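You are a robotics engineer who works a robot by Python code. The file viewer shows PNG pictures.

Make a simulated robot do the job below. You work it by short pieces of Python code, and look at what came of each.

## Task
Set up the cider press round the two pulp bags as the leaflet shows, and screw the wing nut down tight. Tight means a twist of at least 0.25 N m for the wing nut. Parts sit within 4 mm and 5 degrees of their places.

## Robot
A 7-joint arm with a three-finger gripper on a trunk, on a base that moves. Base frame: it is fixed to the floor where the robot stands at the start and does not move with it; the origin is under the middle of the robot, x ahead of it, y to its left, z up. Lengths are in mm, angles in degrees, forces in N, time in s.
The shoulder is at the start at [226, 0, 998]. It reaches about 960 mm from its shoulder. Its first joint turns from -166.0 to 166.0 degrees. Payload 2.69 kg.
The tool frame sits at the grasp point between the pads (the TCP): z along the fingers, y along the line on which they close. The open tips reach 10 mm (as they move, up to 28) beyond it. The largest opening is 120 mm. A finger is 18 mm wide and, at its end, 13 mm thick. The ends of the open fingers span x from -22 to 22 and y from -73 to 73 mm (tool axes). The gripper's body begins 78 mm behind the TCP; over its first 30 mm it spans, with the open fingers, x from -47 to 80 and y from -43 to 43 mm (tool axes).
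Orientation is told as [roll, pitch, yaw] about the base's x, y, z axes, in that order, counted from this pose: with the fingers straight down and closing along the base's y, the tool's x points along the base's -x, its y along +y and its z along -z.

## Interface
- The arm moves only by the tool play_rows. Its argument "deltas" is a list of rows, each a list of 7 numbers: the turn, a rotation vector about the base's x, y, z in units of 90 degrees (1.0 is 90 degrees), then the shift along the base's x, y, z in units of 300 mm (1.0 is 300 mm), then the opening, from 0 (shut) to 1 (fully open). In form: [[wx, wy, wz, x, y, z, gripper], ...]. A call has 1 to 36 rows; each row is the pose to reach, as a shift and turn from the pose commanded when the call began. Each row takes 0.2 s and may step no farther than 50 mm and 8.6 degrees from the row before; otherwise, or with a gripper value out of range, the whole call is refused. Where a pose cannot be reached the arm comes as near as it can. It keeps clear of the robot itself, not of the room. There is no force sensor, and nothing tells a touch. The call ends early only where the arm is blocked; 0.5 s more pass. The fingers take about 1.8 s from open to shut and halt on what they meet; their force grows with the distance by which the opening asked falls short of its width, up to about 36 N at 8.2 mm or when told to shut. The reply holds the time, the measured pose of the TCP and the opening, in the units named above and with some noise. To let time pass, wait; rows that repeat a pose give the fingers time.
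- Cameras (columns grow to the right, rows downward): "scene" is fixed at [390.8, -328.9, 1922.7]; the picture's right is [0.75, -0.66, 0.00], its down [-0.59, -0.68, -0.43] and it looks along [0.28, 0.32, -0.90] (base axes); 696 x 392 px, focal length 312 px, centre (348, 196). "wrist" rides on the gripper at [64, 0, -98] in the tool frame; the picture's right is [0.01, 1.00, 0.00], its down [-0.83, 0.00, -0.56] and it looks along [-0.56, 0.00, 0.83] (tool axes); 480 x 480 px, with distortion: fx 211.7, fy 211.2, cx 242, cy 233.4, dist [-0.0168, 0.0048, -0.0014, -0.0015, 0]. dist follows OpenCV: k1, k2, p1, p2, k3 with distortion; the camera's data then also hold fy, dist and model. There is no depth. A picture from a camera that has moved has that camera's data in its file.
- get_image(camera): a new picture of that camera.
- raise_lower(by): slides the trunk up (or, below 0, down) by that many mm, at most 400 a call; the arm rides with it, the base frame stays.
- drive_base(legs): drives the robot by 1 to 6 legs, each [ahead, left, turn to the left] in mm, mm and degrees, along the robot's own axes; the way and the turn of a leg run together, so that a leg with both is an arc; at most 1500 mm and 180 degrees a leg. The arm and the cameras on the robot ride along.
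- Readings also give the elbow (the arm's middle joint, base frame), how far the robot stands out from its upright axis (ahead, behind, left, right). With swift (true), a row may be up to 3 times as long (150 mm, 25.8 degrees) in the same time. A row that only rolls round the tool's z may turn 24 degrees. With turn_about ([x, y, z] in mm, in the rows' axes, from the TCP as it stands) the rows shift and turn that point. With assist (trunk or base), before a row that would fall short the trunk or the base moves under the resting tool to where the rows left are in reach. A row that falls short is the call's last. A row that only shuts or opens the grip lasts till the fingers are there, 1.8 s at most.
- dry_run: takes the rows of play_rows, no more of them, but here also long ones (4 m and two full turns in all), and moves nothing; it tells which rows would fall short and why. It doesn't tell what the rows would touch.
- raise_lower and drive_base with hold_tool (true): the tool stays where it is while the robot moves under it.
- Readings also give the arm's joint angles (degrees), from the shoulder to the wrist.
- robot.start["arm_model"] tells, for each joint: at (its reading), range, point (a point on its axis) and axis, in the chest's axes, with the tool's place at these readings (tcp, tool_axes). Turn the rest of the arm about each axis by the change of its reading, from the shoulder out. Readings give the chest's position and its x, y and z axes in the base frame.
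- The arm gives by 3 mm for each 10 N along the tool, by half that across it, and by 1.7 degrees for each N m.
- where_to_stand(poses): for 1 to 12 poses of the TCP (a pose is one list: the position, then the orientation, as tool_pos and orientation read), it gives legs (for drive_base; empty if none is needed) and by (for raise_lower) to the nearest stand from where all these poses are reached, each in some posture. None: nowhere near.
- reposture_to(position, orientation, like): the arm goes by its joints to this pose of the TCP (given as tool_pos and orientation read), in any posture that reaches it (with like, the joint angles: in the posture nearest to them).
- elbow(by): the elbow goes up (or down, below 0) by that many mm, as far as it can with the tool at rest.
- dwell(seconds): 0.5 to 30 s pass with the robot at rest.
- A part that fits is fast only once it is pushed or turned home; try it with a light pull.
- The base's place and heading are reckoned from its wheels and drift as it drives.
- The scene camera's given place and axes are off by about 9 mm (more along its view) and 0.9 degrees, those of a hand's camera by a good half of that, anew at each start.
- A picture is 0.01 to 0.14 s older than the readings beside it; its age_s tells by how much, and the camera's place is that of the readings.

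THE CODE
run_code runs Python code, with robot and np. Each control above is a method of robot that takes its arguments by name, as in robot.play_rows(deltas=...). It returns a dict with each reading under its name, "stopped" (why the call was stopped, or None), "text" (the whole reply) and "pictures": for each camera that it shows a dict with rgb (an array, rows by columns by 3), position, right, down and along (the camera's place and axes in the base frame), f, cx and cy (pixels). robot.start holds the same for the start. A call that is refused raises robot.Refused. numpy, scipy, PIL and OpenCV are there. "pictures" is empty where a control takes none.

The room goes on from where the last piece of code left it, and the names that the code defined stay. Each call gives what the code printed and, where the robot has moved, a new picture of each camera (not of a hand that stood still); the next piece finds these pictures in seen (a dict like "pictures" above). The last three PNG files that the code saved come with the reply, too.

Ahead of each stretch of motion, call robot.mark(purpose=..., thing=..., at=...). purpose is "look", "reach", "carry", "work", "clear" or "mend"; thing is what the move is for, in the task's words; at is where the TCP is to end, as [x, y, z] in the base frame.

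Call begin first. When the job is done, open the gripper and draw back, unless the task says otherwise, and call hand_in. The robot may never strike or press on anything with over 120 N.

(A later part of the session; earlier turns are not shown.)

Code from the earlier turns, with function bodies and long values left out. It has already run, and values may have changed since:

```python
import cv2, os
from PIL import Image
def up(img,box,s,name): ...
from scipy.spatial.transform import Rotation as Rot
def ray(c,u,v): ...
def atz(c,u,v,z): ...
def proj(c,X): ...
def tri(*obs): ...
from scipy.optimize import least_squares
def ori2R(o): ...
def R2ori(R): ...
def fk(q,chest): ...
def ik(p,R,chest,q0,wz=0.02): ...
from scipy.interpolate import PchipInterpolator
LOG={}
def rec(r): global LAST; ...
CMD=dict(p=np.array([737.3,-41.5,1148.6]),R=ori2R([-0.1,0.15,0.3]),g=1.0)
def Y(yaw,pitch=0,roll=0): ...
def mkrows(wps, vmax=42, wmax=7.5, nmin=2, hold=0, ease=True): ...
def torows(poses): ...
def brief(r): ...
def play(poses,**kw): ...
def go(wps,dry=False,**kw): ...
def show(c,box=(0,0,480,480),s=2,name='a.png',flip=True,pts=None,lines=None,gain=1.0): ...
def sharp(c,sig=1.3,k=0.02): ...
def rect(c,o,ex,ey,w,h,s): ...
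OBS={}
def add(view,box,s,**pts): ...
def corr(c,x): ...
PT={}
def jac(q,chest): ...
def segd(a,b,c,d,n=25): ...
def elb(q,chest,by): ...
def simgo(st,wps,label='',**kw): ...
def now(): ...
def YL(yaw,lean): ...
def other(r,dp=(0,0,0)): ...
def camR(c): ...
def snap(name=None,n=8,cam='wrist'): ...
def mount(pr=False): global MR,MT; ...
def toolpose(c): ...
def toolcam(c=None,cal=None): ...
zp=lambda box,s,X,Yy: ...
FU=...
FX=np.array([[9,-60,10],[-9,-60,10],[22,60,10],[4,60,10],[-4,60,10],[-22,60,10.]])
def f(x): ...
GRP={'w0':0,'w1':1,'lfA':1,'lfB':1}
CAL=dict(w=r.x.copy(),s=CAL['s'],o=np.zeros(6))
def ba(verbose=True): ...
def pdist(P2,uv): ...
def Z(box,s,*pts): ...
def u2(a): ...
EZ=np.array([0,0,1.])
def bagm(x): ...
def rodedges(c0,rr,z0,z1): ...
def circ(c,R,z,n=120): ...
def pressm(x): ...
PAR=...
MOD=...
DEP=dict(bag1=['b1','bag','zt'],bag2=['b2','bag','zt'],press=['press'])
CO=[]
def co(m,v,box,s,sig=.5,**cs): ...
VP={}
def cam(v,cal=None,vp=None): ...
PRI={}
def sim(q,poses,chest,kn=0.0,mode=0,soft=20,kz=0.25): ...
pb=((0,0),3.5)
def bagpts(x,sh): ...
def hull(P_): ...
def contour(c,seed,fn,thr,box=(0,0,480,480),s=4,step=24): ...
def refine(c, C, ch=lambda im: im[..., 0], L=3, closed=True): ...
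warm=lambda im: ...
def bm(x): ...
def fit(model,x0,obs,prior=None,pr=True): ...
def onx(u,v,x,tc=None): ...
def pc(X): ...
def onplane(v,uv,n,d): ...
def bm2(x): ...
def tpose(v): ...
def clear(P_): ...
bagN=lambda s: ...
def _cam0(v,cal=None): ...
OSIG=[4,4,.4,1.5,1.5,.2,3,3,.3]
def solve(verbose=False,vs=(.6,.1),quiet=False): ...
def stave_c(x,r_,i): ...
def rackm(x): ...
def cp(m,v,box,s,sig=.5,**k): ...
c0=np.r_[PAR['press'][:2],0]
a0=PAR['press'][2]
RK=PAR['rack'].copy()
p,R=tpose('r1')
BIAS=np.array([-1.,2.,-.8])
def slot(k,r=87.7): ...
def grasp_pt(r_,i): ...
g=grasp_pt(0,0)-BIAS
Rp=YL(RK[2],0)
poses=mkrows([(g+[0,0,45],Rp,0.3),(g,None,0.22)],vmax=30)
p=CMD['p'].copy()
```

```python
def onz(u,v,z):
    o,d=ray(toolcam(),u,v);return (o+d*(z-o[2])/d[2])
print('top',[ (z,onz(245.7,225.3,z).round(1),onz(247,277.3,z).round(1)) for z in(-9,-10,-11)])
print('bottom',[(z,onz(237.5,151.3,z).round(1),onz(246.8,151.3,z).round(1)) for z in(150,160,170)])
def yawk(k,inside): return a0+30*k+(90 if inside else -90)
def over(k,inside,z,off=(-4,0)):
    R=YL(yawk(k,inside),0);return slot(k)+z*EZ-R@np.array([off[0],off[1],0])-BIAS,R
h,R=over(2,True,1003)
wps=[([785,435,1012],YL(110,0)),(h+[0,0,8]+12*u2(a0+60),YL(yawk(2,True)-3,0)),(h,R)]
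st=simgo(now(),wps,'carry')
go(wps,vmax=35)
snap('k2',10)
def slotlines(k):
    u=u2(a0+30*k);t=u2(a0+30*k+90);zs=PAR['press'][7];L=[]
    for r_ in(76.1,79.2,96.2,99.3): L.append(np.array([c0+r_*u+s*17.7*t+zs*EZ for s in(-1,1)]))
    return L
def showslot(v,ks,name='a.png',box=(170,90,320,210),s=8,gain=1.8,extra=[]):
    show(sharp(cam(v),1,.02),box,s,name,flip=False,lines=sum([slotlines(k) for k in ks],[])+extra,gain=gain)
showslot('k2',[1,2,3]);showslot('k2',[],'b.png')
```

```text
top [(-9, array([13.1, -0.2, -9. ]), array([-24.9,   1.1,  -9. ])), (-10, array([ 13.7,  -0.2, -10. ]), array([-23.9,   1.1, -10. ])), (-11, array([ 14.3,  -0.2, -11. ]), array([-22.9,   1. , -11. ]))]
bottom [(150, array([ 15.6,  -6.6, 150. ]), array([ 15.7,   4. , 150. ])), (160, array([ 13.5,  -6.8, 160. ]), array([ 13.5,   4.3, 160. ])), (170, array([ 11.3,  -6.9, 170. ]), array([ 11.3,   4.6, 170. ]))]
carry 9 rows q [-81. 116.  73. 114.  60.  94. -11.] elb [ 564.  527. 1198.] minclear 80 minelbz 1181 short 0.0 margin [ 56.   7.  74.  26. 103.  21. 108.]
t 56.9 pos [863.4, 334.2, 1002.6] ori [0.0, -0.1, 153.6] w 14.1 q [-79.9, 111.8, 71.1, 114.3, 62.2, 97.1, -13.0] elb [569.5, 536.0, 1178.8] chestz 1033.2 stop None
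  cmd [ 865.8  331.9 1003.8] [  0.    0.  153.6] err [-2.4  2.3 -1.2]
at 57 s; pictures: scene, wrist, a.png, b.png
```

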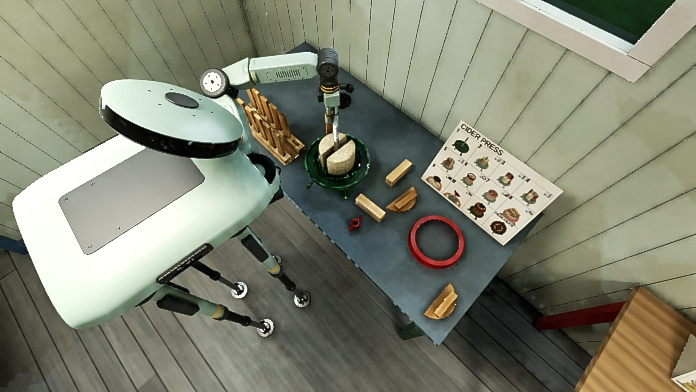

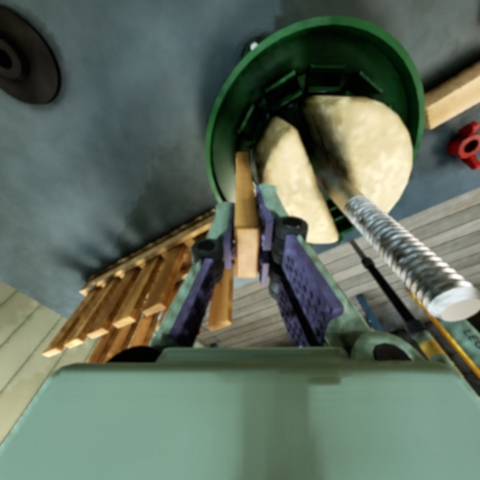

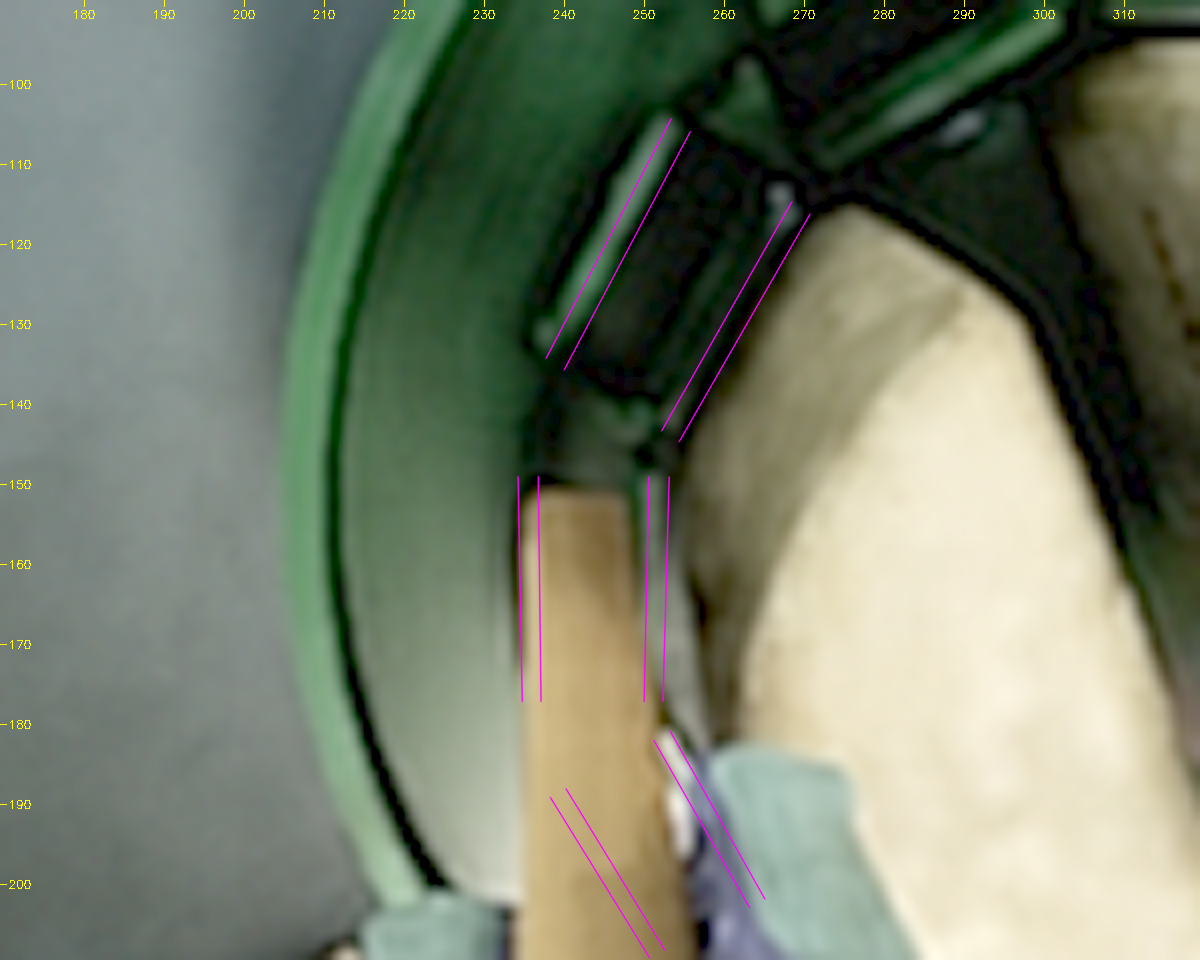

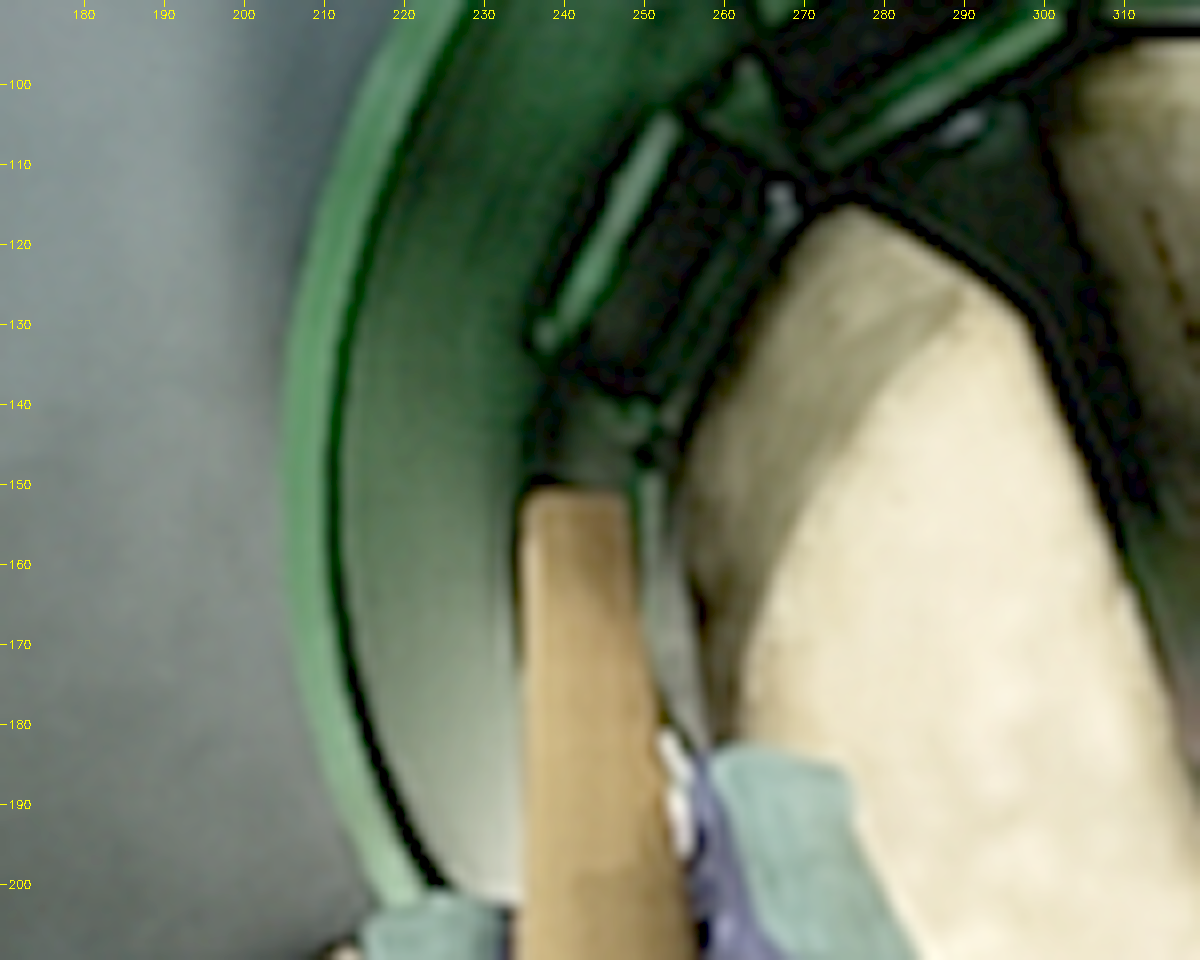

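```python
from scipy.ndimage import map_coordinates, gaussian_filter1d
def prof(im,p,n,t): return np.array([map_coordinates(im[...,i],[p[1]+t*n[1],p[0]+t*n[0]],order=3,mode='nearest',prefilter=False) for i in range(3)]).T
def pre(c):
    from scipy.ndimage import spline_filter
    return np.dstack([spline_filter(c['rgb'][...,i].astype(float)) for i in range(3)])
def rimpts(v,Ro=137.3):
    c=cam(v);im=pre(c);x=PAR['press'];C=circ(x[:2],Ro,x[4],120)[:-1];P2=proj(c,C);Pi=proj(c,circ(x[:2],Ro-3,x[4],120)[:-1]);out=[]
    T=np.roll(P2,-1,0)-np.roll(P2,1,0);t=np.arange(-4.5,4.51,.1)
    for p,tt,pi in zip(P2,T,Pi):
        if not(6<p[0]<473 and 6<p[1]<340): continue
        n=np.array([tt[1],-tt[0]]);n/=np.linalg.norm(n)
        if n@(p-pi)<0:n=-n
        V=prof(im,p,n,t);gr=(V[:,1]-V[:,0])/(V[:,1]+V[:,0]+20)   # greenness
        gi=gr[10:30].mean();go_=gr[-15:].mean();o=V[-15:].mean(0)
        if gi<.12 or gi-go_<.08 or o[0]>o[2]+6 or abs(o[1]-(o[0]+o[2])/2)>14: continue
        d=V[-12:].mean(0)-V[15:27].mean(0);s=V@d/np.linalg.norm(d);g=np.gradient(s);i=18+g[18:-12].argmax()
        if g[i]*10<5 or i in(18,len(t)-13): continue
        out.append(p+n*t[i])
    return np.array(out)
def foot(v):
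    c=LOG[v];im=pre(c);t=np.arange(-6,6.01,.05)
    def edge(p,n,sg):
        V=np.mean([prof(im,np.array(p)+k*np.array([n[1],n[0]]),np.array(n),t) for k in(-1.5,0,1.5)],0);w=V[:,0]-.5*V[:,1]-.5*V[:,2]+.25*V[:,0];g=np.gradient(w)*sg;return t[g.argmax()]
    row=151+edge((242,151),(0,1),1)
    L=236.5+edge((236.5,row+4),(1,0),1);Rr=248+edge((248,row+4),(1,0),-1)
    return (L+Rr)/2-.1,row,Rr-L
MOD['rimo']=lambda p:dict(o=circ(p['press'][:2],p['ro'][0],p['press'][4]+p['ro'][1]));DEP['rimo']=['press','ro'];PAR['ro']=np.array([137.3,0.]);PRI['ro']=(['ro'],lambda p:p['ro'][1:]/1.)
for v in('k2','t1','t0','r1','r0'):
    C=rimpts(v);print(v,len(C));CO[:]=[c for c in CO if not(c[0]=='rimo' and c[1]==v)];CO.append(('rimo',v,'o',C,.6))
print(foot('k2'),foot('t1'))
solve()
C=rimpts('k2');im=cv2.resize(LOG['k2']['rgb'][0:280,180:460],None,fx=4,fy=4,interpolation=cv2.INTER_CUBIC)
for q in C: cv2.circle(im,(int((q[0]-180+.5)*4),int((q[1]+.5)*4)),2,(255,0,0),-1)
Image.fromarray(im).save('a.png')
c0=np.r_[PAR['press'][:2],0];a0=PAR['press'][2]
showslot('k2',[10,11,0,1,2,3],'b.png',(220,50,390,190))
```

```text
k2 60
t1 29
t0 24
r1 31
r0 38
(np.float64(241.42499999999998), np.float64(151.29999999999998), np.float64(13.149999999999977)) (np.float64(242.14999999999998), np.float64(151.04999999999998), np.float64(23.499999999999943))
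w [-3.2  -2.86 -8.    0.25  0.19  0.17] sd [0.3 0.2 0.3 0.1 0.1 0.1]
o [ 5.81  6.07  0.13 -0.01  3.02  0.   -0.04  1.32 -0.05] sd [1.9 2.3 0.2 1.  1.5 0.1 0.7 1.1 0.1]
press [823.09 257.8    3.73 134.18 826.49  97.84  77.72 833.34   9.81] sd [0.5 0.5 0.2 0.3 0.5 0.2 0.2 0.5 0.1]
zt [736.5] sd [1.8]
rack [758.08 472.96  93.9   59.68  79.63  37.45  12.37 916.23] sd [0.5 0.6 0.1 0.3 0.5 0.3 0.2 0.7]
ro [136.66   0.55] sd [0.3 0.5]
{'press p1': 1.4, 'press p2': 1.6, 'press p3': 1.4, 'press p4': 2.2, 'press q1': 1.6, 'press r0': 2.6, 'rack r0': 1.3, 'vp r0': 1.4, 'bag2 w1': 1.3}
at 57 s; pictures: a.png, b.png
```

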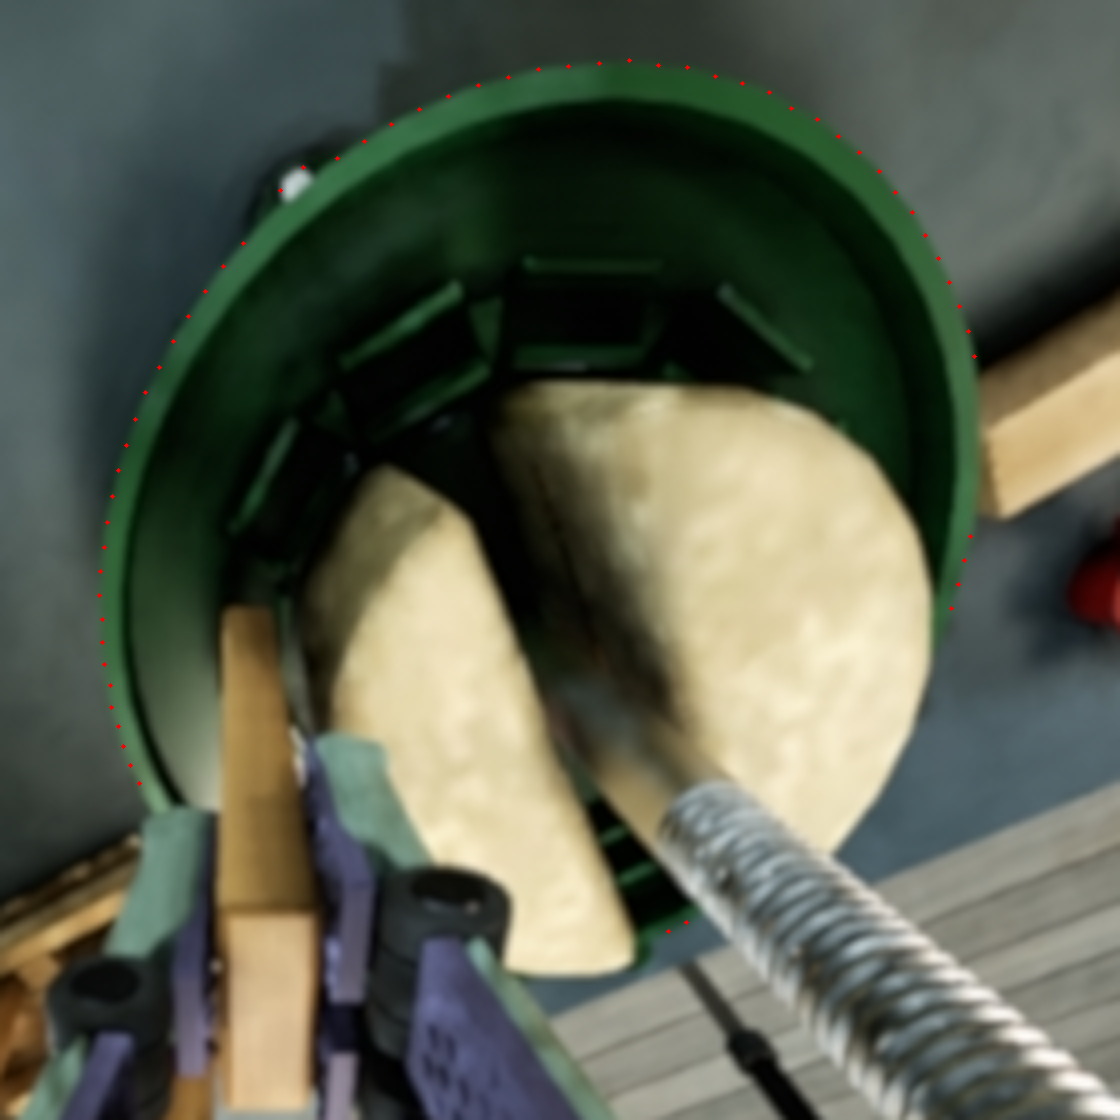

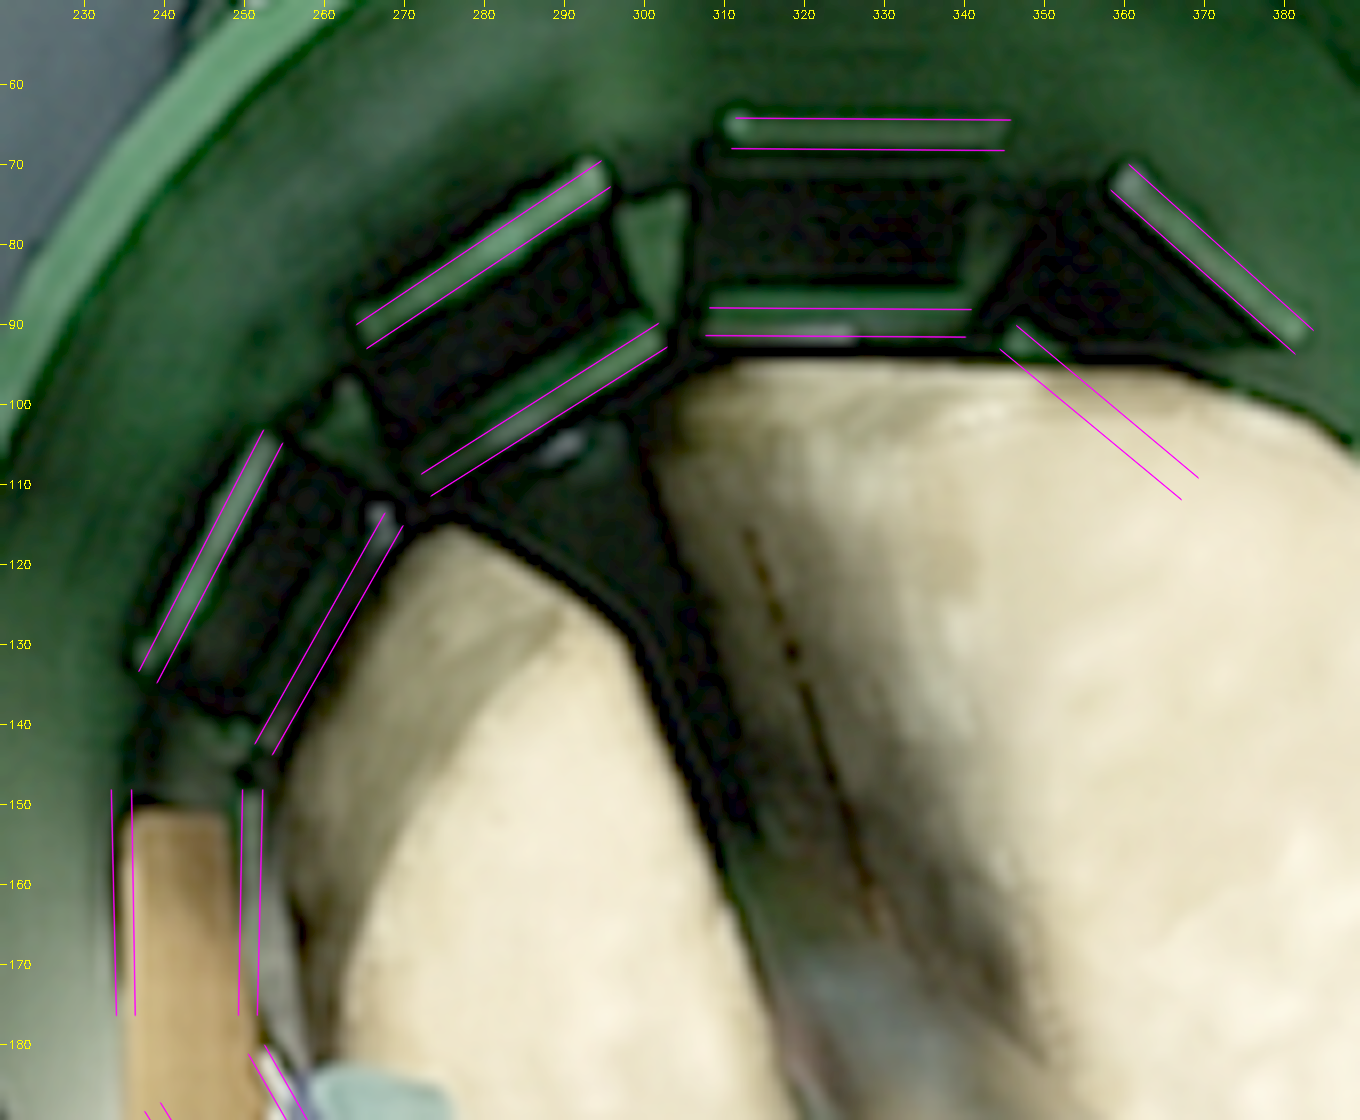

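```python
kb=((220,50),8)
for a_,b_ in [((598,48),(615,205)),((645,60),(685,192)),((622,135),(665,320))]:
    X,e=tri((cam('p1'),*zp(*pb,*a_)),(cam('k2'),*zp(*kb,*b_)));print(pc(X),e,'t in slot 11',round((X-c0)@u2(a0+60),1))
# rack floor: socket-free plate corner seen in r1 and t0
print(tri((cam('r1'),*zp((210,110),5,226,57)),(cam('t0'),*zp((190,90),6,410,255))))
print('plate edge',tri((cam('r0'),*zp((0,0),3,1060,470)),(cam('r1'),*zp((210,110),5,510,57)),(cam('q1'),*zp((60,20),3.5,905,375))))
def footerr(v,k,col,row,zf=160,hw=18.5):
    p,R=tpose(v);f=onz(col,row,zf)-[hw,0,0];e=slot(k)-(p+R@f);e[2]=0
    print('foot in tool',f.round(1),'needed shift in tool x,y',(R.T@e)[:2].round(2),'tool-cmd',(p-LOG[v]['cp']).round(1),'ori',R2ori(R).round(2),'want',round((yawk(k,True)+180)%360-180,2))
    return e,p
e,p=footerr('k2',2,241.6,151.1)
```

```text
[ 92.9 -20.1 823.1] [0.8, 0.8] t in slot 11 29.1
[ 90.1 -28.7 822. ] [0.0, 0.0] t in slot 11 20.2
[ 78.  -21.1 821. ] [0.3, 0.3] t in slot 11 20.7
(array([740.5, 434.1, 729.3]), [0.8, 0.8])
plate edge (array([660.2, 424.9, 749.8]), [1.3, 0.8, 1.2])
foot in tool [ -4.9  -1.9 160. ] needed shift in tool x,y [2.01 1.68] tool-cmd [-1.   3.1 -0.4] ori [ 6.0000e-02 -1.4000e-01  1.5351e+02] want 153.73
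at 57 s; pictures: none, as the robot has not moved
```

```python
e,p=footerr('k2',2,241.6,151.1,158)
h=CMD['p']+e;R=YL(yawk(2,True)+.1,0);dz=967-p[2]
play([(h+[0,0,-2],R,0),(h+[0,0,-6],R,0)]+[(h+[0,0,dz*f],R,0) for f in(.33,.52,.72,.9,1)])
snap('k2d')
print(toolpose('k2d')[0]-CMD['p'],R2ori(toolpose('k2d')[1]))
showslot('k2d',[1,2,3],'a.png',(190,110,310,290),7)
```

```text
foot in tool [ -4.5  -1.9 158. ] needed shift in tool x,y [1.58 1.69] tool-cmd [-1.   3.1 -0.4] ori [ 6.0000e-02 -1.4000e-01  1.5351e+02] want 153.73
t 58.6 pos [865.5, 332.0, 968.4] ori [-0.2, 0.0, 154.0] w 14.1 q [-79.8, 109.8, 74.6, 117.6, 65.5, 93.8, -14.9] elb [573.3, 540.9, 1165.1] chestz 1033.3 stop None
  cmd [866.5 329.6 967.4] [  0.    0.  153.8] err [-1.   2.4  1. ]
[-1.64454428  3.89135103  0.90522814] [-1.80176970e-01 -3.01000562e-03  1.53957266e+02]
at 59 s; pictures: scene, wrist, a.png
```

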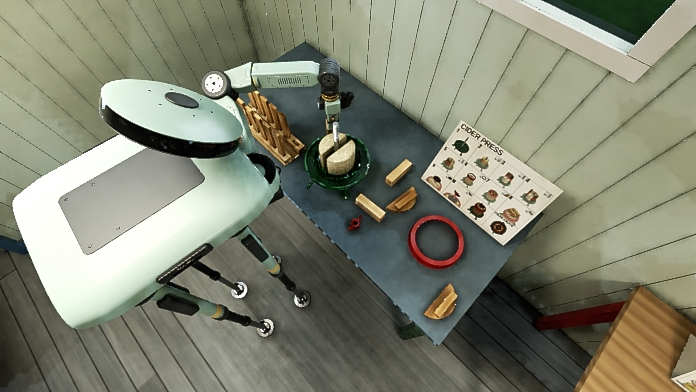

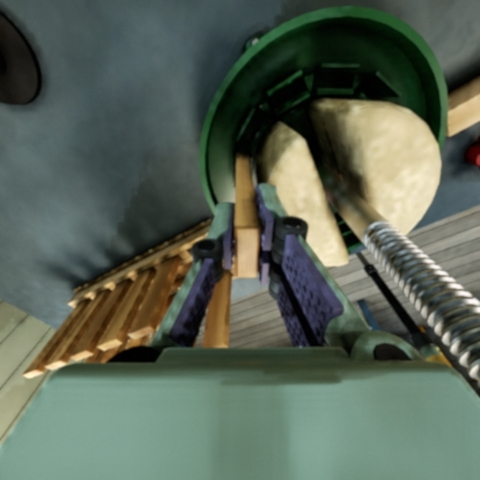

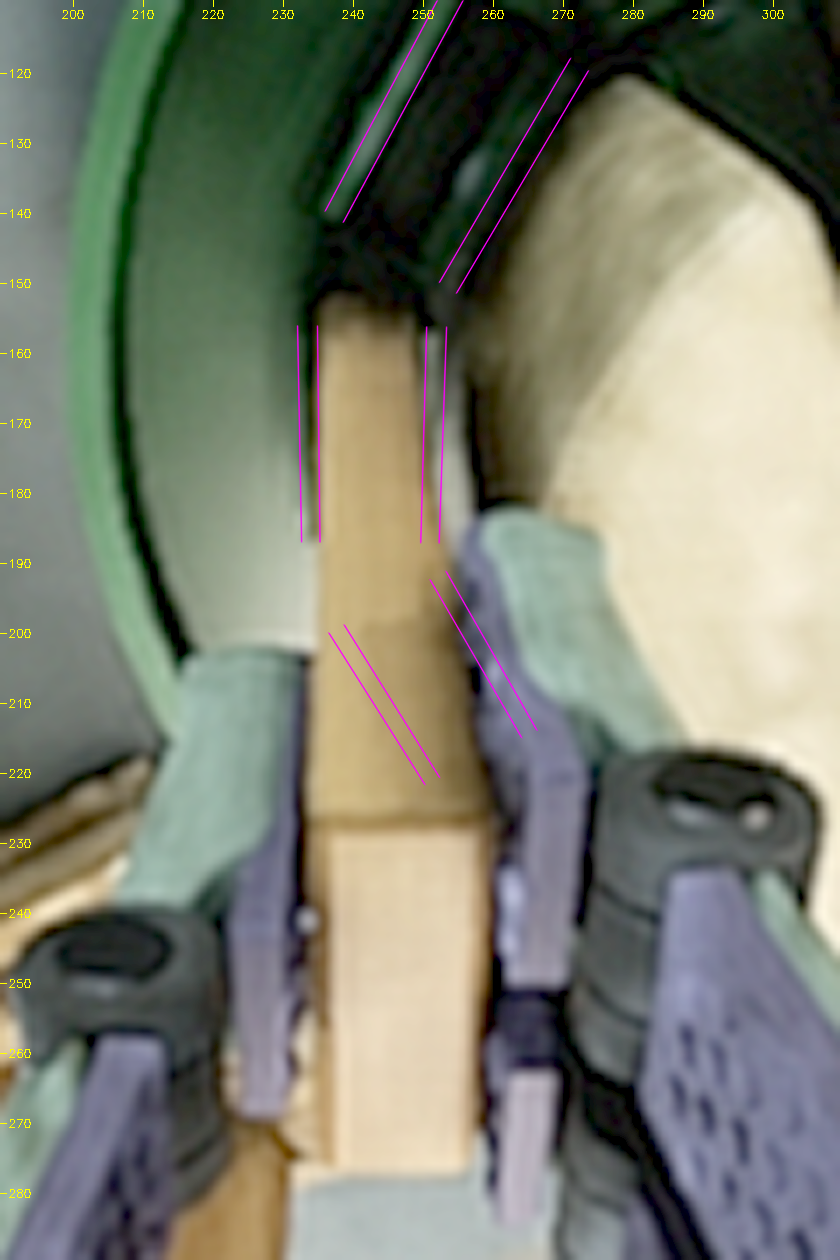

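```python
BIAS=np.array([-1.1,2.6,-.5]);FOOT=(-4.5,-1.5);PLACED=[2]
def locate(v,vs=(.7,.1)):
    for it in range(2):
        C=rimpts(v,PAR['ro'][0]);O=MOD['rimo'](PAR)['o'];base=_cam0(v)
        f=lambda e:np.r_[pdist(proj(corr(base,e),O),C)/.5,e/np.repeat(vs,3)]
        r=least_squares(f,np.zeros(6),loss='soft_l1',f_scale=1.5,diff_step=None,x_scale=[1,1,1,.1,.1,.1]);VP[v]=r.x
    CO[:]=[c for c in CO if not(c[0]=='rimo' and c[1]==v)];CO.append(('rimo',v,'o',C,.6))
    print('locate',len(C),r.x.round(2),'med',np.median(np.abs(r.fun[:-6])*.5).round(2))
def next_pick(r_,i,name,via=[]):
    p=CMD['p'].copy();R=CMD['R'];g=grasp_pt(r_,i)-BIAS;Rp=YL(RK[2],0)
    robot.mark(purpose='clear',thing='stave',at=(p+[0,0,50]).round().tolist())
    play([(p,R,0.21)])
    robot.mark(purpose='reach',thing=name,at=g.round().tolist())
    wps=[(p+[0,0,50],R,.22)]+via+[(g+[0,0,58]-14*u2(RK[2]),Rp,.28),(g+[0,0,25],Rp,.27),(g,Rp,.24)]
    simgo(now(),wps,'to pick')
    r=play(mkrows(wps,vmax=40)+[(g,Rp,0.0)])
    assert 12.5<r['width']<15.5,r['width']
def carry(k,inside,name,thetas,v):
    p=CMD['p'].copy();h,R=over(k,inside,1000,FOOT);y0=RK[2];y1=(yawk(k,inside)-y0+180)%360-180+y0
    robot.mark(purpose='carry',thing=name,at=(h-[0,0,33]).round().tolist())
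    pts=[c0+rr*u2(a0+t)+1010*EZ-BIAS for t,rr in thetas]+[h+26*u2(a0+30*k)+[0,0,6]]
    d=pts[0]-p;d[2]=0;pts=[p+[0,0,100]+d*min(.5,45/np.linalg.norm(d))]+pts
    s=np.cumsum([np.linalg.norm(b-a) for a,b in zip([p+[0,0,45]]+pts,pts)]);s/=s[-1]
    wps=[(p+[0,0,45],)]+[(q,YL(y0+(y1-y0)*f,0)) for q,f in zip(pts,s)]+[(h,R)]
    simgo(now(),wps,'carry',vmax=38)
    r=go(wps,vmax=38);assert 12.5<r['width']<15.5
    snap(v,10);locate(v);fc=foot(v);print('foot px',np.round(fc,2))
    footerr(v,k,fc[0],fc[1],158)
    showslot(v,[(k-1)%12,k,(k+1)%12],'a.png',(205,105,285,185),9,gain=1.6)
def insert(v,k,inside,col=None,row=None):
    fc=foot(v);e,p=footerr(v,k,col or fc[0],row or fc[1],158)
    h=CMD['p']+e;R=CMD['R'];dz=966.8-p[2]
    r=play([(h+[0,0,-2],R,0),(h+[0,0,-5],R,0)]+[(h+[0,0,dz*f],R,0) for f in(.35,.55,.75,.92,1)])
    c=snap(v+'d',4);z=(toolpose(v+'d')[0][2]+r['tool_pos'][2])/2;print('seated z',round(z,1),'w',r['width'])
    top=foot_top(v+'d');print('top row',top,foot_top(v))
    assert z<970.3 and abs(top-foot_top(v))<3
    PLACED.append(k)
def foot_top(v):
    im=pre(LOG[v]);t=np.arange(-22,22,.1);V=np.mean([prof(im,np.array([c_,226]),np.array([0,1]),t) for c_ in(242,246,250)],0);g=np.abs(np.gradient(V.sum(1)));return round(226+t[g.argmax()],1)
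next_pick(0,1,'second stave')
carry(1,True,'second stave',[(62,152)],'k1')
```

```text
t 59.3 pos [864.7, 332.1, 965.6] ori [-0.2, 0.0, 154.0] w 25.2 q [-79.8, 109.8, 74.7, 117.6, 65.6, 93.7, -14.8] elb [575.5, 542.4, 1163.8] chestz 1033.1 stop None
  cmd [866.5 329.6 967.4] [  0.    0.  153.8] err [-1.8  2.5 -1.8]
to pick 12 rows q [-108.   92.   74.  119.   80.  103.   73.] elb [ 406.  569. 1057.] minclear 68 minelbz 1057 short 0.0 margin [56. 11. 73. 28. 84.  8. 99.]
t 62.9 pos [755.4, 527.0, 905.4] ori [0.1, -0.4, 93.6] w 13.9 q [-108.8, 98.3, 78.1, 118.9, 77.2, 96.4, 75.0] elb [399.3, 565.0, 1094.0] chestz 1033.9 stop None
  cmd [755.1 525.1 906.8] [ 0.   0.  93.8] err [ 0.3  1.9 -1.4]
carry 11 rows q [-73. 115.  75. 110.  62.  94.  14.] elb [ 611.  515. 1193.] minclear 77 minelbz 1104 short 0.0 margin [55.  8. 70. 29. 90. 13. 97.]
t 65.7 pos [897.1, 300.6, 999.2] ori [-0.2, 0.1, 123.4] w 0.2 q [-72.1, 113.2, 74.4, 110.6, 62.9, 95.2, 14.0] elb [613.7, 519.7, 1185.7] chestz 1035.4 stop None
  cmd [ 898.4  299.3 1000.5] [  0.    0.  123.7] err [-1.3  1.3 -1.3]
Traceback (most recent call last):
  File "code57", line 42, in <module>
    carry(1,True,'second stave',[(62,152)],'k1')
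    ~~~~~^^^^^^^^^^^^^^^^^^^^^^^^^^^^^^^^^^^^^^^
  File "code57", line 27, in carry
    r=go(wps,vmax=38);assert 12.5<r['width']<15.5
                             ^^^^^^^^^^^^^^^^^^^^
AssertionError
at 66 s; pictures: scene, wrist
```

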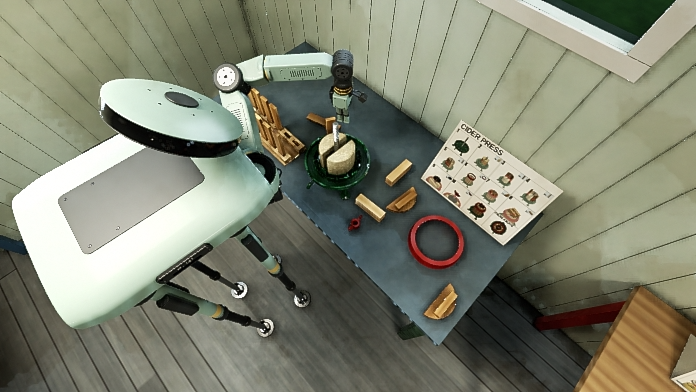

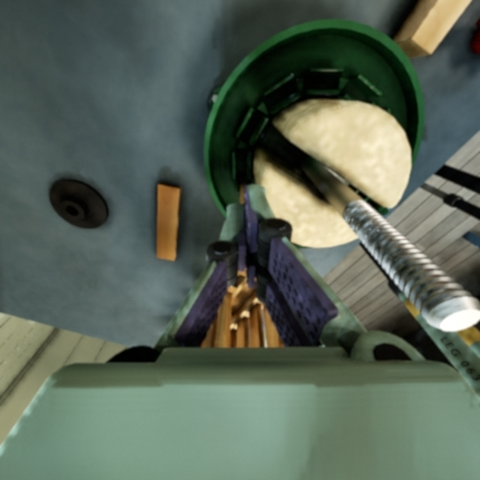

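```python
snap('d1',10);locate('d1');snap('s2',8,'scene')
show(sharp(cam('d1'),1,.02),(140,165,300,350),6,'a.png',flip=False)
rl=[np.array([rackm(RK)['s%d%d%s'%(r_,i,e)] for e in('nb','na','fa','fb','nb')]) for r_ in(0,1) for i in range(6)]
show(cam('s2'),(240,80,380,200),9,'b.png',flip=False,lines=rl)
for q in [(157,184),(181,187),(177,261),(155,259)]: print(atz(cam('d1'),*q,752).round(0))
sv=dict(CMD);CMD.update(p=np.array([755.1,525.1,906.8]),R=YL(RK[2],0),g=0.0)
p=CMD['p'].copy();h,R=over(1,True,1000,FOOT);y0=RK[2];y1=123.7
pts=[c0+152*u2(a0+62)+1010*EZ-BIAS]+[h+26*u2(a0+30)+[0,0,6]];d=pts[0]-p;d[2]=0;pts=[p+[0,0,100]+d*min(.5,45/np.linalg.norm(d))]+pts
s=np.cumsum([np.linalg.norm(b-a) for a,b in zip([p+[0,0,45]]+pts,pts)]);s/=s[-1]
wps=[(p+[0,0,45],)]+[(q,YL(y0+(y1-y0)*f,0)) for q,f in zip(pts,s)]+[(h,R)]
ps=mkrows(wps,vmax=38)
for q,row in zip(ps,torows(ps)): print(q[0].round(1),R2ori(q[1]).round(1),row[6])
CMD.update(sv)
print(LAST['text'])
```

```text
locate 64 [ 1.41 -0.13  0.78 -0.    0.05  0.01] med 0.16
[987. 432. 752.]
[950. 414. 752.]
[886. 575. 752.]
[928. 596. 752.]
[755.1 525.1 927.5] [ 0.   0.  93.8] 0.0
[757.  523.2 964.8] [ 0.   0.  95.2] 0.0
[772.2 508.  995.5] [ 0.   0.  98.4] 0.0
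[ 796.8  484.  1007.7] [  0.    0.  102.6] 0.0
[ 825.2  459.3 1009.2] [  0.    0.  106.4] 0.0
[ 853.1  434.  1010.1] [  0.    0.  109.9] 0.0
[ 878.3  406.  1010.5] [  0.    0.  113.5] 0.0
[ 897.9  373.9 1010.2] [  0.    0.  117.2] 0.0
[ 913.7  339.8 1008.8] [  0.    0.  120.6] 0.0
[ 913.4  306.2 1004.3] [  0.    0.  123.7] 0.0
[ 898.4  299.3 1000.5] [  0.    0.  123.7] 0.0
clock: 65.7
tool_pos: [897.1, 300.6, 999.2]
orientation: [-0.2, 0.1, 123.4]
width: 0.2
joint angles: [-72.1, 113.2, 74.4, 110.6, 62.9, 95.2, 14.0]
elbow: [613.7, 519.7, 1185.7]
joints allow a turn about the tool's z of: [160.0, -30.0]
trunk travel left (down, up): [-612.0, 1.0]
robot x, y, heading: [258.9, 214.0, 0.4]
stands out: [700.0, 306.0, 377.0, 306.0]
chest position: [382.8, 215.5, 1035.4]
chest axes: [[1.0, 0.007, -0.0001], [-0.007, 1.0, 0.0], [0.0001, 0.0, 1.0]]
at 66 s; pictures: a.png, b.png
```

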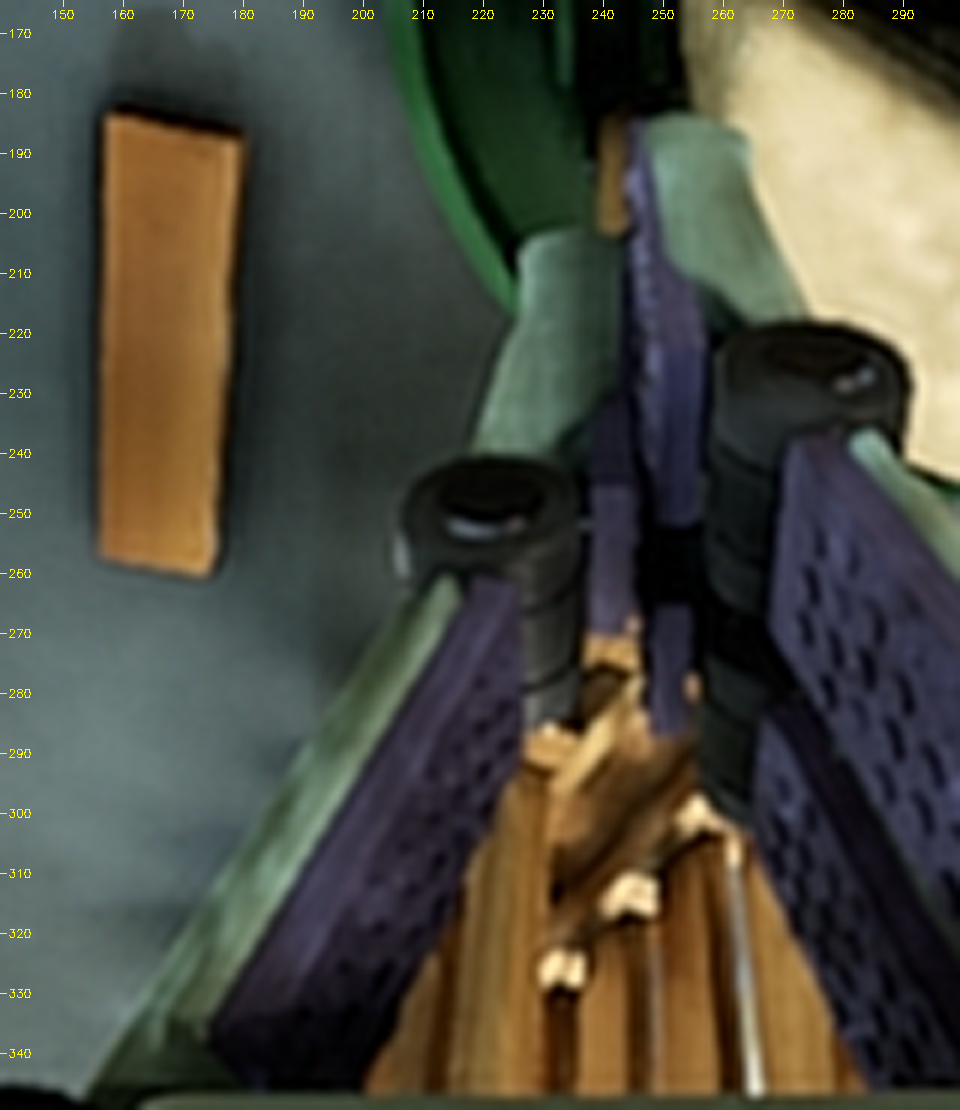

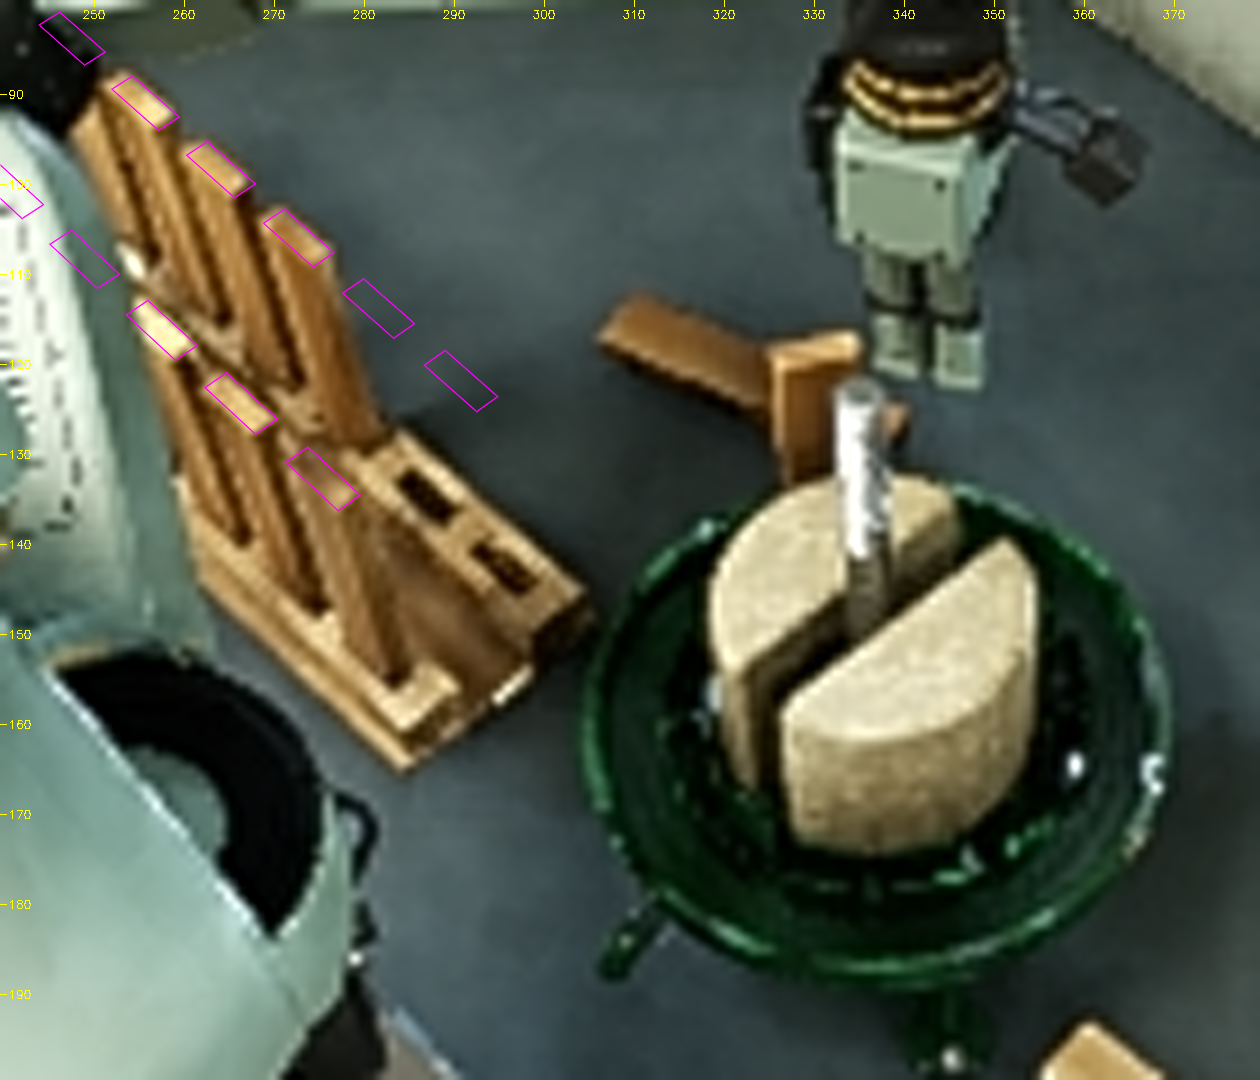

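```python
def mkrows(wps,vmax=40,wmax=7.5,nmin=2,hold=0,acc=.45,dec=.45):
    ps=[CMD['p']];Rs=[CMD['R']];gs=[CMD['g']]
    for w in wps:
        w=list(w)+[None]*(3-len(w))
        ps.append(np.array(w[0],float) if w[0] is not None else ps[-1]);Rs.append(w[1] if w[1] is not None else Rs[-1]);gs.append(w[2] if w[2] is not None else gs[-1])
    ps=np.array(ps);rv=[Rot.from_matrix(Rs[i+1]@Rs[i].T).as_rotvec() for i in range(len(wps))];an=np.degrees(np.linalg.norm(rv,axis=1))
    seg=np.array([max(np.linalg.norm(ps[i+1]-ps[i])/vmax,an[i]/wmax,abs(gs[i+1]-gs[i])/0.12,0.5) for i in range(len(wps))])
    T=np.r_[0,np.cumsum(seg)]
    fp=PchipInterpolator(T,ps) if len(wps)>1 else (lambda t: ps[0]+(ps[1]-ps[0])*t/T[-1])
    ix=lambda t:min(np.searchsorted(T,t,side='right')-1,len(wps)-1)
    fR=lambda t:Rot.from_rotvec(rv[ix(t)]*(t-T[ix(t)])/seg[ix(t)]).as_matrix()@Rs[ix(t)]
    tt=np.linspace(0,T[-1],400);pp=np.array([fp(t) for t in tt]);dt=tt[1]-tt[0]
    dr=np.array([an[ix(t)]/seg[ix(t)] for t in tt[:-1]])*dt
    ds=np.maximum(np.maximum(np.linalg.norm(np.diff(pp,axis=0),axis=1)/vmax,dr/wmax),dt*0.7)
    s=np.r_[0,np.cumsum(ds)];L=s[-1];n=nmin
    while True:
        i=np.arange(n);w=np.minimum(1,np.minimum((i+.8)*acc,(n-i-.2)*dec))
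        if w.sum()>=L: break
        n+=1
    ts=np.interp(np.cumsum(w)/w.sum()*L,s,tt)
    poses=[(np.array(fp(t)),fR(t),float(np.interp(t,T,gs))) for t in ts]
    poses[-1]=(ps[-1],Rs[-1],gs[-1])
    return poses+[poses[-1]]*hold
def pick(r_,i,name,pre_=[],yaw=0):
    g=grasp_pt(r_,i)-BIAS;Rp=YL(RK[2],0)
    robot.mark(purpose='reach',thing=name,at=g.round().tolist())
    wps=pre_+[(g+[0,0,58]-14*u2(RK[2]),Rp,.28),(g+[0,0,25],Rp,.27),(g,Rp,.24)]
    simgo(now(),wps,'to pick')
    r=play(mkrows(wps,vmax=40)+[(g,Rp,0.0)])
    assert 12.5<r['width']<15.5,r['width']
    snap('pk%d%d'%(r_,i),4)
def next_pick(r_,i,name,via=[]):
    p=CMD['p'].copy();R=CMD['R']
    robot.mark(purpose='clear',thing='stave',at=(p+[0,0,50]).round().tolist())
    play([(p,R,0.21)])
    pick(r_,i,name,[(p+[0,0,50],R,.22)]+via)
def carry(k,inside,name,thetas,v):
    p=CMD['p'].copy();h,R=over(k,inside,1000,FOOT);y0=RK[2];y1=(yawk(k,inside)-y0+180)%360-180+y0
    robot.mark(purpose='carry',thing=name,at=(h-[0,0,33]).round().tolist())
    pts=[c0+rr*u2(a0+t)+1010*EZ-BIAS for t,rr in thetas]+[h+26*u2(a0+30*k)+[0,0,6]]
    d=pts[0]-p;d[2]=0;pts=[p+[0,0,100]+d*min(.5,45/np.linalg.norm(d))]+pts
    s=np.cumsum([np.linalg.norm(b-a) for a,b in zip([p+[0,0,55]]+pts,pts)]);s/=s[-1]
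    wps=[(p+[0,0,55],)]+[(q,YL(y0+(y1-y0)*f,0)) for q,f in zip(pts,s)]+[(h,R)]
    simgo(now(),wps,'carry',vmax=28,wmax=6,acc=.22)
    r=go(wps,vmax=28,wmax=6,acc=.22);assert 12.5<r['width']<15.5
    snap(v,10);locate(v);fc=foot(v);print('foot px',np.round(fc,2),'top',foot_top(v))
    footerr(v,k,fc[0],fc[1],158)
    showslot(v,[(k-1)%12,k,(k+1)%12],'a.png',(205,105,285,185),9,gain=1.6)
pick(0,2,'stave for the back',[(CMD['p']+[0,25,22],None,.05),([830,470,1010],YL(105,0),.2)])
carry(1,True,'stave for the back',[(62,152)],'k1')
```

```text
to pick 12 rows q [-109.   93.   76.  110.   82.  101.   84.] elb [ 398.  566. 1066.] minclear 88 minelbz 1066 short 0.0 margin [55. 10. 71. 37. 82.  9. 88.]
t 69.4 pos [749.5, 586.0, 905.3] ori [0.0, -0.2, 93.9] w 14.2 q [-109.8, 98.5, 80.2, 110.6, 78.6, 96.1, 84.6] elb [391.2, 560.1, 1092.4] chestz 1035.5 stop None
  cmd [751.1 584.6 906.8] [ 0.   0.  93.8] err [-1.6  1.4 -1.5]
carry 19 rows q [-73. 114.  75. 110.  62.  94.  14.] elb [ 611.  515. 1192.] minclear 77 minelbz 1098 short 0.0 margin [54.  9. 68. 37. 86. 13. 87.]
t 73.7 pos [897.3, 300.3, 998.9] ori [0.0, 0.0, 123.6] w 14.2 q [-71.4, 110.6, 73.0, 110.6, 64.6, 97.6, 12.8] elb [619.0, 520.7, 1172.9] chestz 1035.7 stop None
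  cmd [ 898.4  299.3 1000.5] [  0.    0.  123.7] err [-1.1  1.  -1.6]
locate 60 [ 1.07  0.21 -0.63  0.02  0.09  0.02] med 0.22
foot px [242.55 151.75  13.3 ] top 229.9
foot in tool [ -5.2  -0.8 158. ] needed shift in tool x,y [ 0.57 -1.13] tool-cmd [-1.1  2.4 -0.8] ori [ 1.3000e-01 -1.0000e-02  1.2369e+02] want 123.73
at 74 s; pictures: scene, wrist, a.png
```

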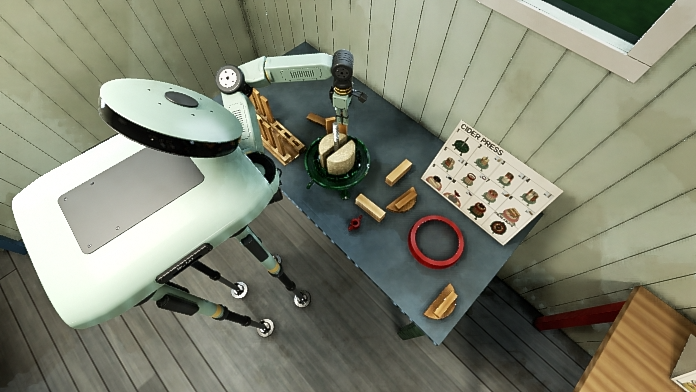

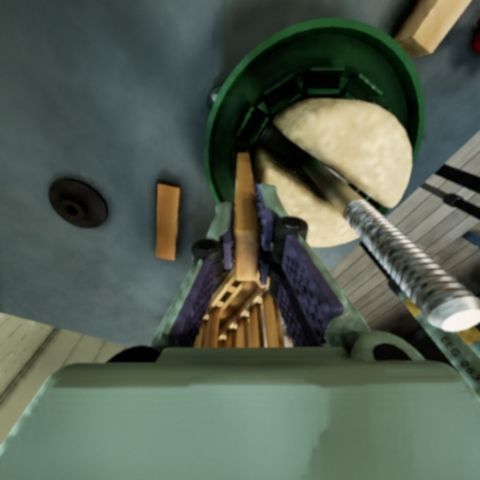

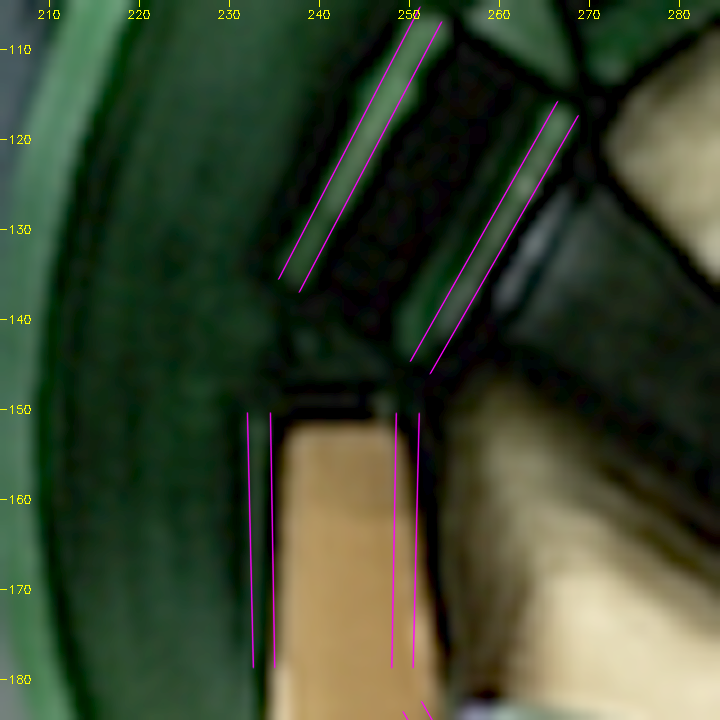

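```python
insert('k1',1,True)
next_pick(0,3,'stave for the back',[([835,460,1012],YL(105,0),.25)])
carry(0,True,'stave for the back',[(64,155),(30,142)],'k0')
```

```text
foot in tool [ -5.2  -0.8 158. ] needed shift in tool x,y [ 0.57 -1.13] tool-cmd [-1.1  2.4 -0.8] ori [ 1.3000e-01 -1.0000e-02  1.2369e+02] want 123.73
t 75.4 pos [898.3, 302.1, 966.3] ori [-0.1, 0.0, 123.6] w 14.2 q [-71.5, 108.5, 76.1, 113.1, 67.6, 94.8, 12.0] elb [619.9, 526.9, 1158.7] chestz 1035.7 stop None
  cmd [899.6 299.5 967.6] [  0.    0.  123.7] err [-1.3  2.6 -1.3]
seated z 966.1 w 14.2
top row 229.6 229.9
t 76.1 pos [898.0, 302.3, 966.3] ori [-0.1, 0.0, 123.6] w 25.2 q [-71.6, 108.5, 76.1, 113.1, 67.6, 94.8, 12.1] elb [618.1, 527.5, 1157.2] chestz 1035.7 stop None
  cmd [899.6 299.5 967.6] [  0.    0.  123.7] err [-1.6  2.8 -1.3]
to pick 15 rows q [-109.   94.   78.  100.   83.  101.   93.] elb [ 401.  566. 1070.] minclear 63 minelbz 1070 short 0.0 margin [55. 13. 69. 35. 81.  9. 79.]
t 80.7 pos [744.3, 646.5, 907.3] ori [-0.1, 0.1, 93.7] w 14.6 q [-109.5, 100.6, 83.3, 100.5, 78.3, 94.5, 94.6] elb [394.2, 558.7, 1107.0] chestz 1035.9 stop None
  cmd [747.1 644.  906.8] [ 0.   0.  93.8] err [-2.8  2.5  0.5]
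carry 23 rows q [-66. 114.  76. 109.  62.  95.  39.] elb [ 646.  499. 1191.] minclear 77 minelbz 1109 short 0.0 margin [54.  9. 64. 38. 86. 14. 77.]
t 85.7 pos [908.3, 258.9, 998.9] ori [-0.1, -0.1, 93.8] w 0.0 q [-65.8, 113.4, 75.0, 109.7, 63.1, 95.1, 38.4] elb [646.5, 502.9, 1184.6] chestz 1035.5 stop None
  cmd [ 910.5  256.3 1000.5] [ 0.   0.  93.7] err [-2.2  2.6 -1.6]
Traceback (most recent call last):
  File "code60", line 4, in <module>
    carry(0,True,'stave for the back',[(64,155),(30,142)],'k0')
    ~~~~~^^^^^^^^^^^^^^^^^^^^^^^^^^^^^^^^^^^^^^^^^^^^^^^^^^^^^^
  File "code59", line 46, in carry
    r=go(wps,vmax=28,wmax=6,acc=.22);assert 12.5<r['width']<15.5
                                            ^^^^^^^^^^^^^^^^^^^^
AssertionError
at 86 s; pictures: scene, wrist
```

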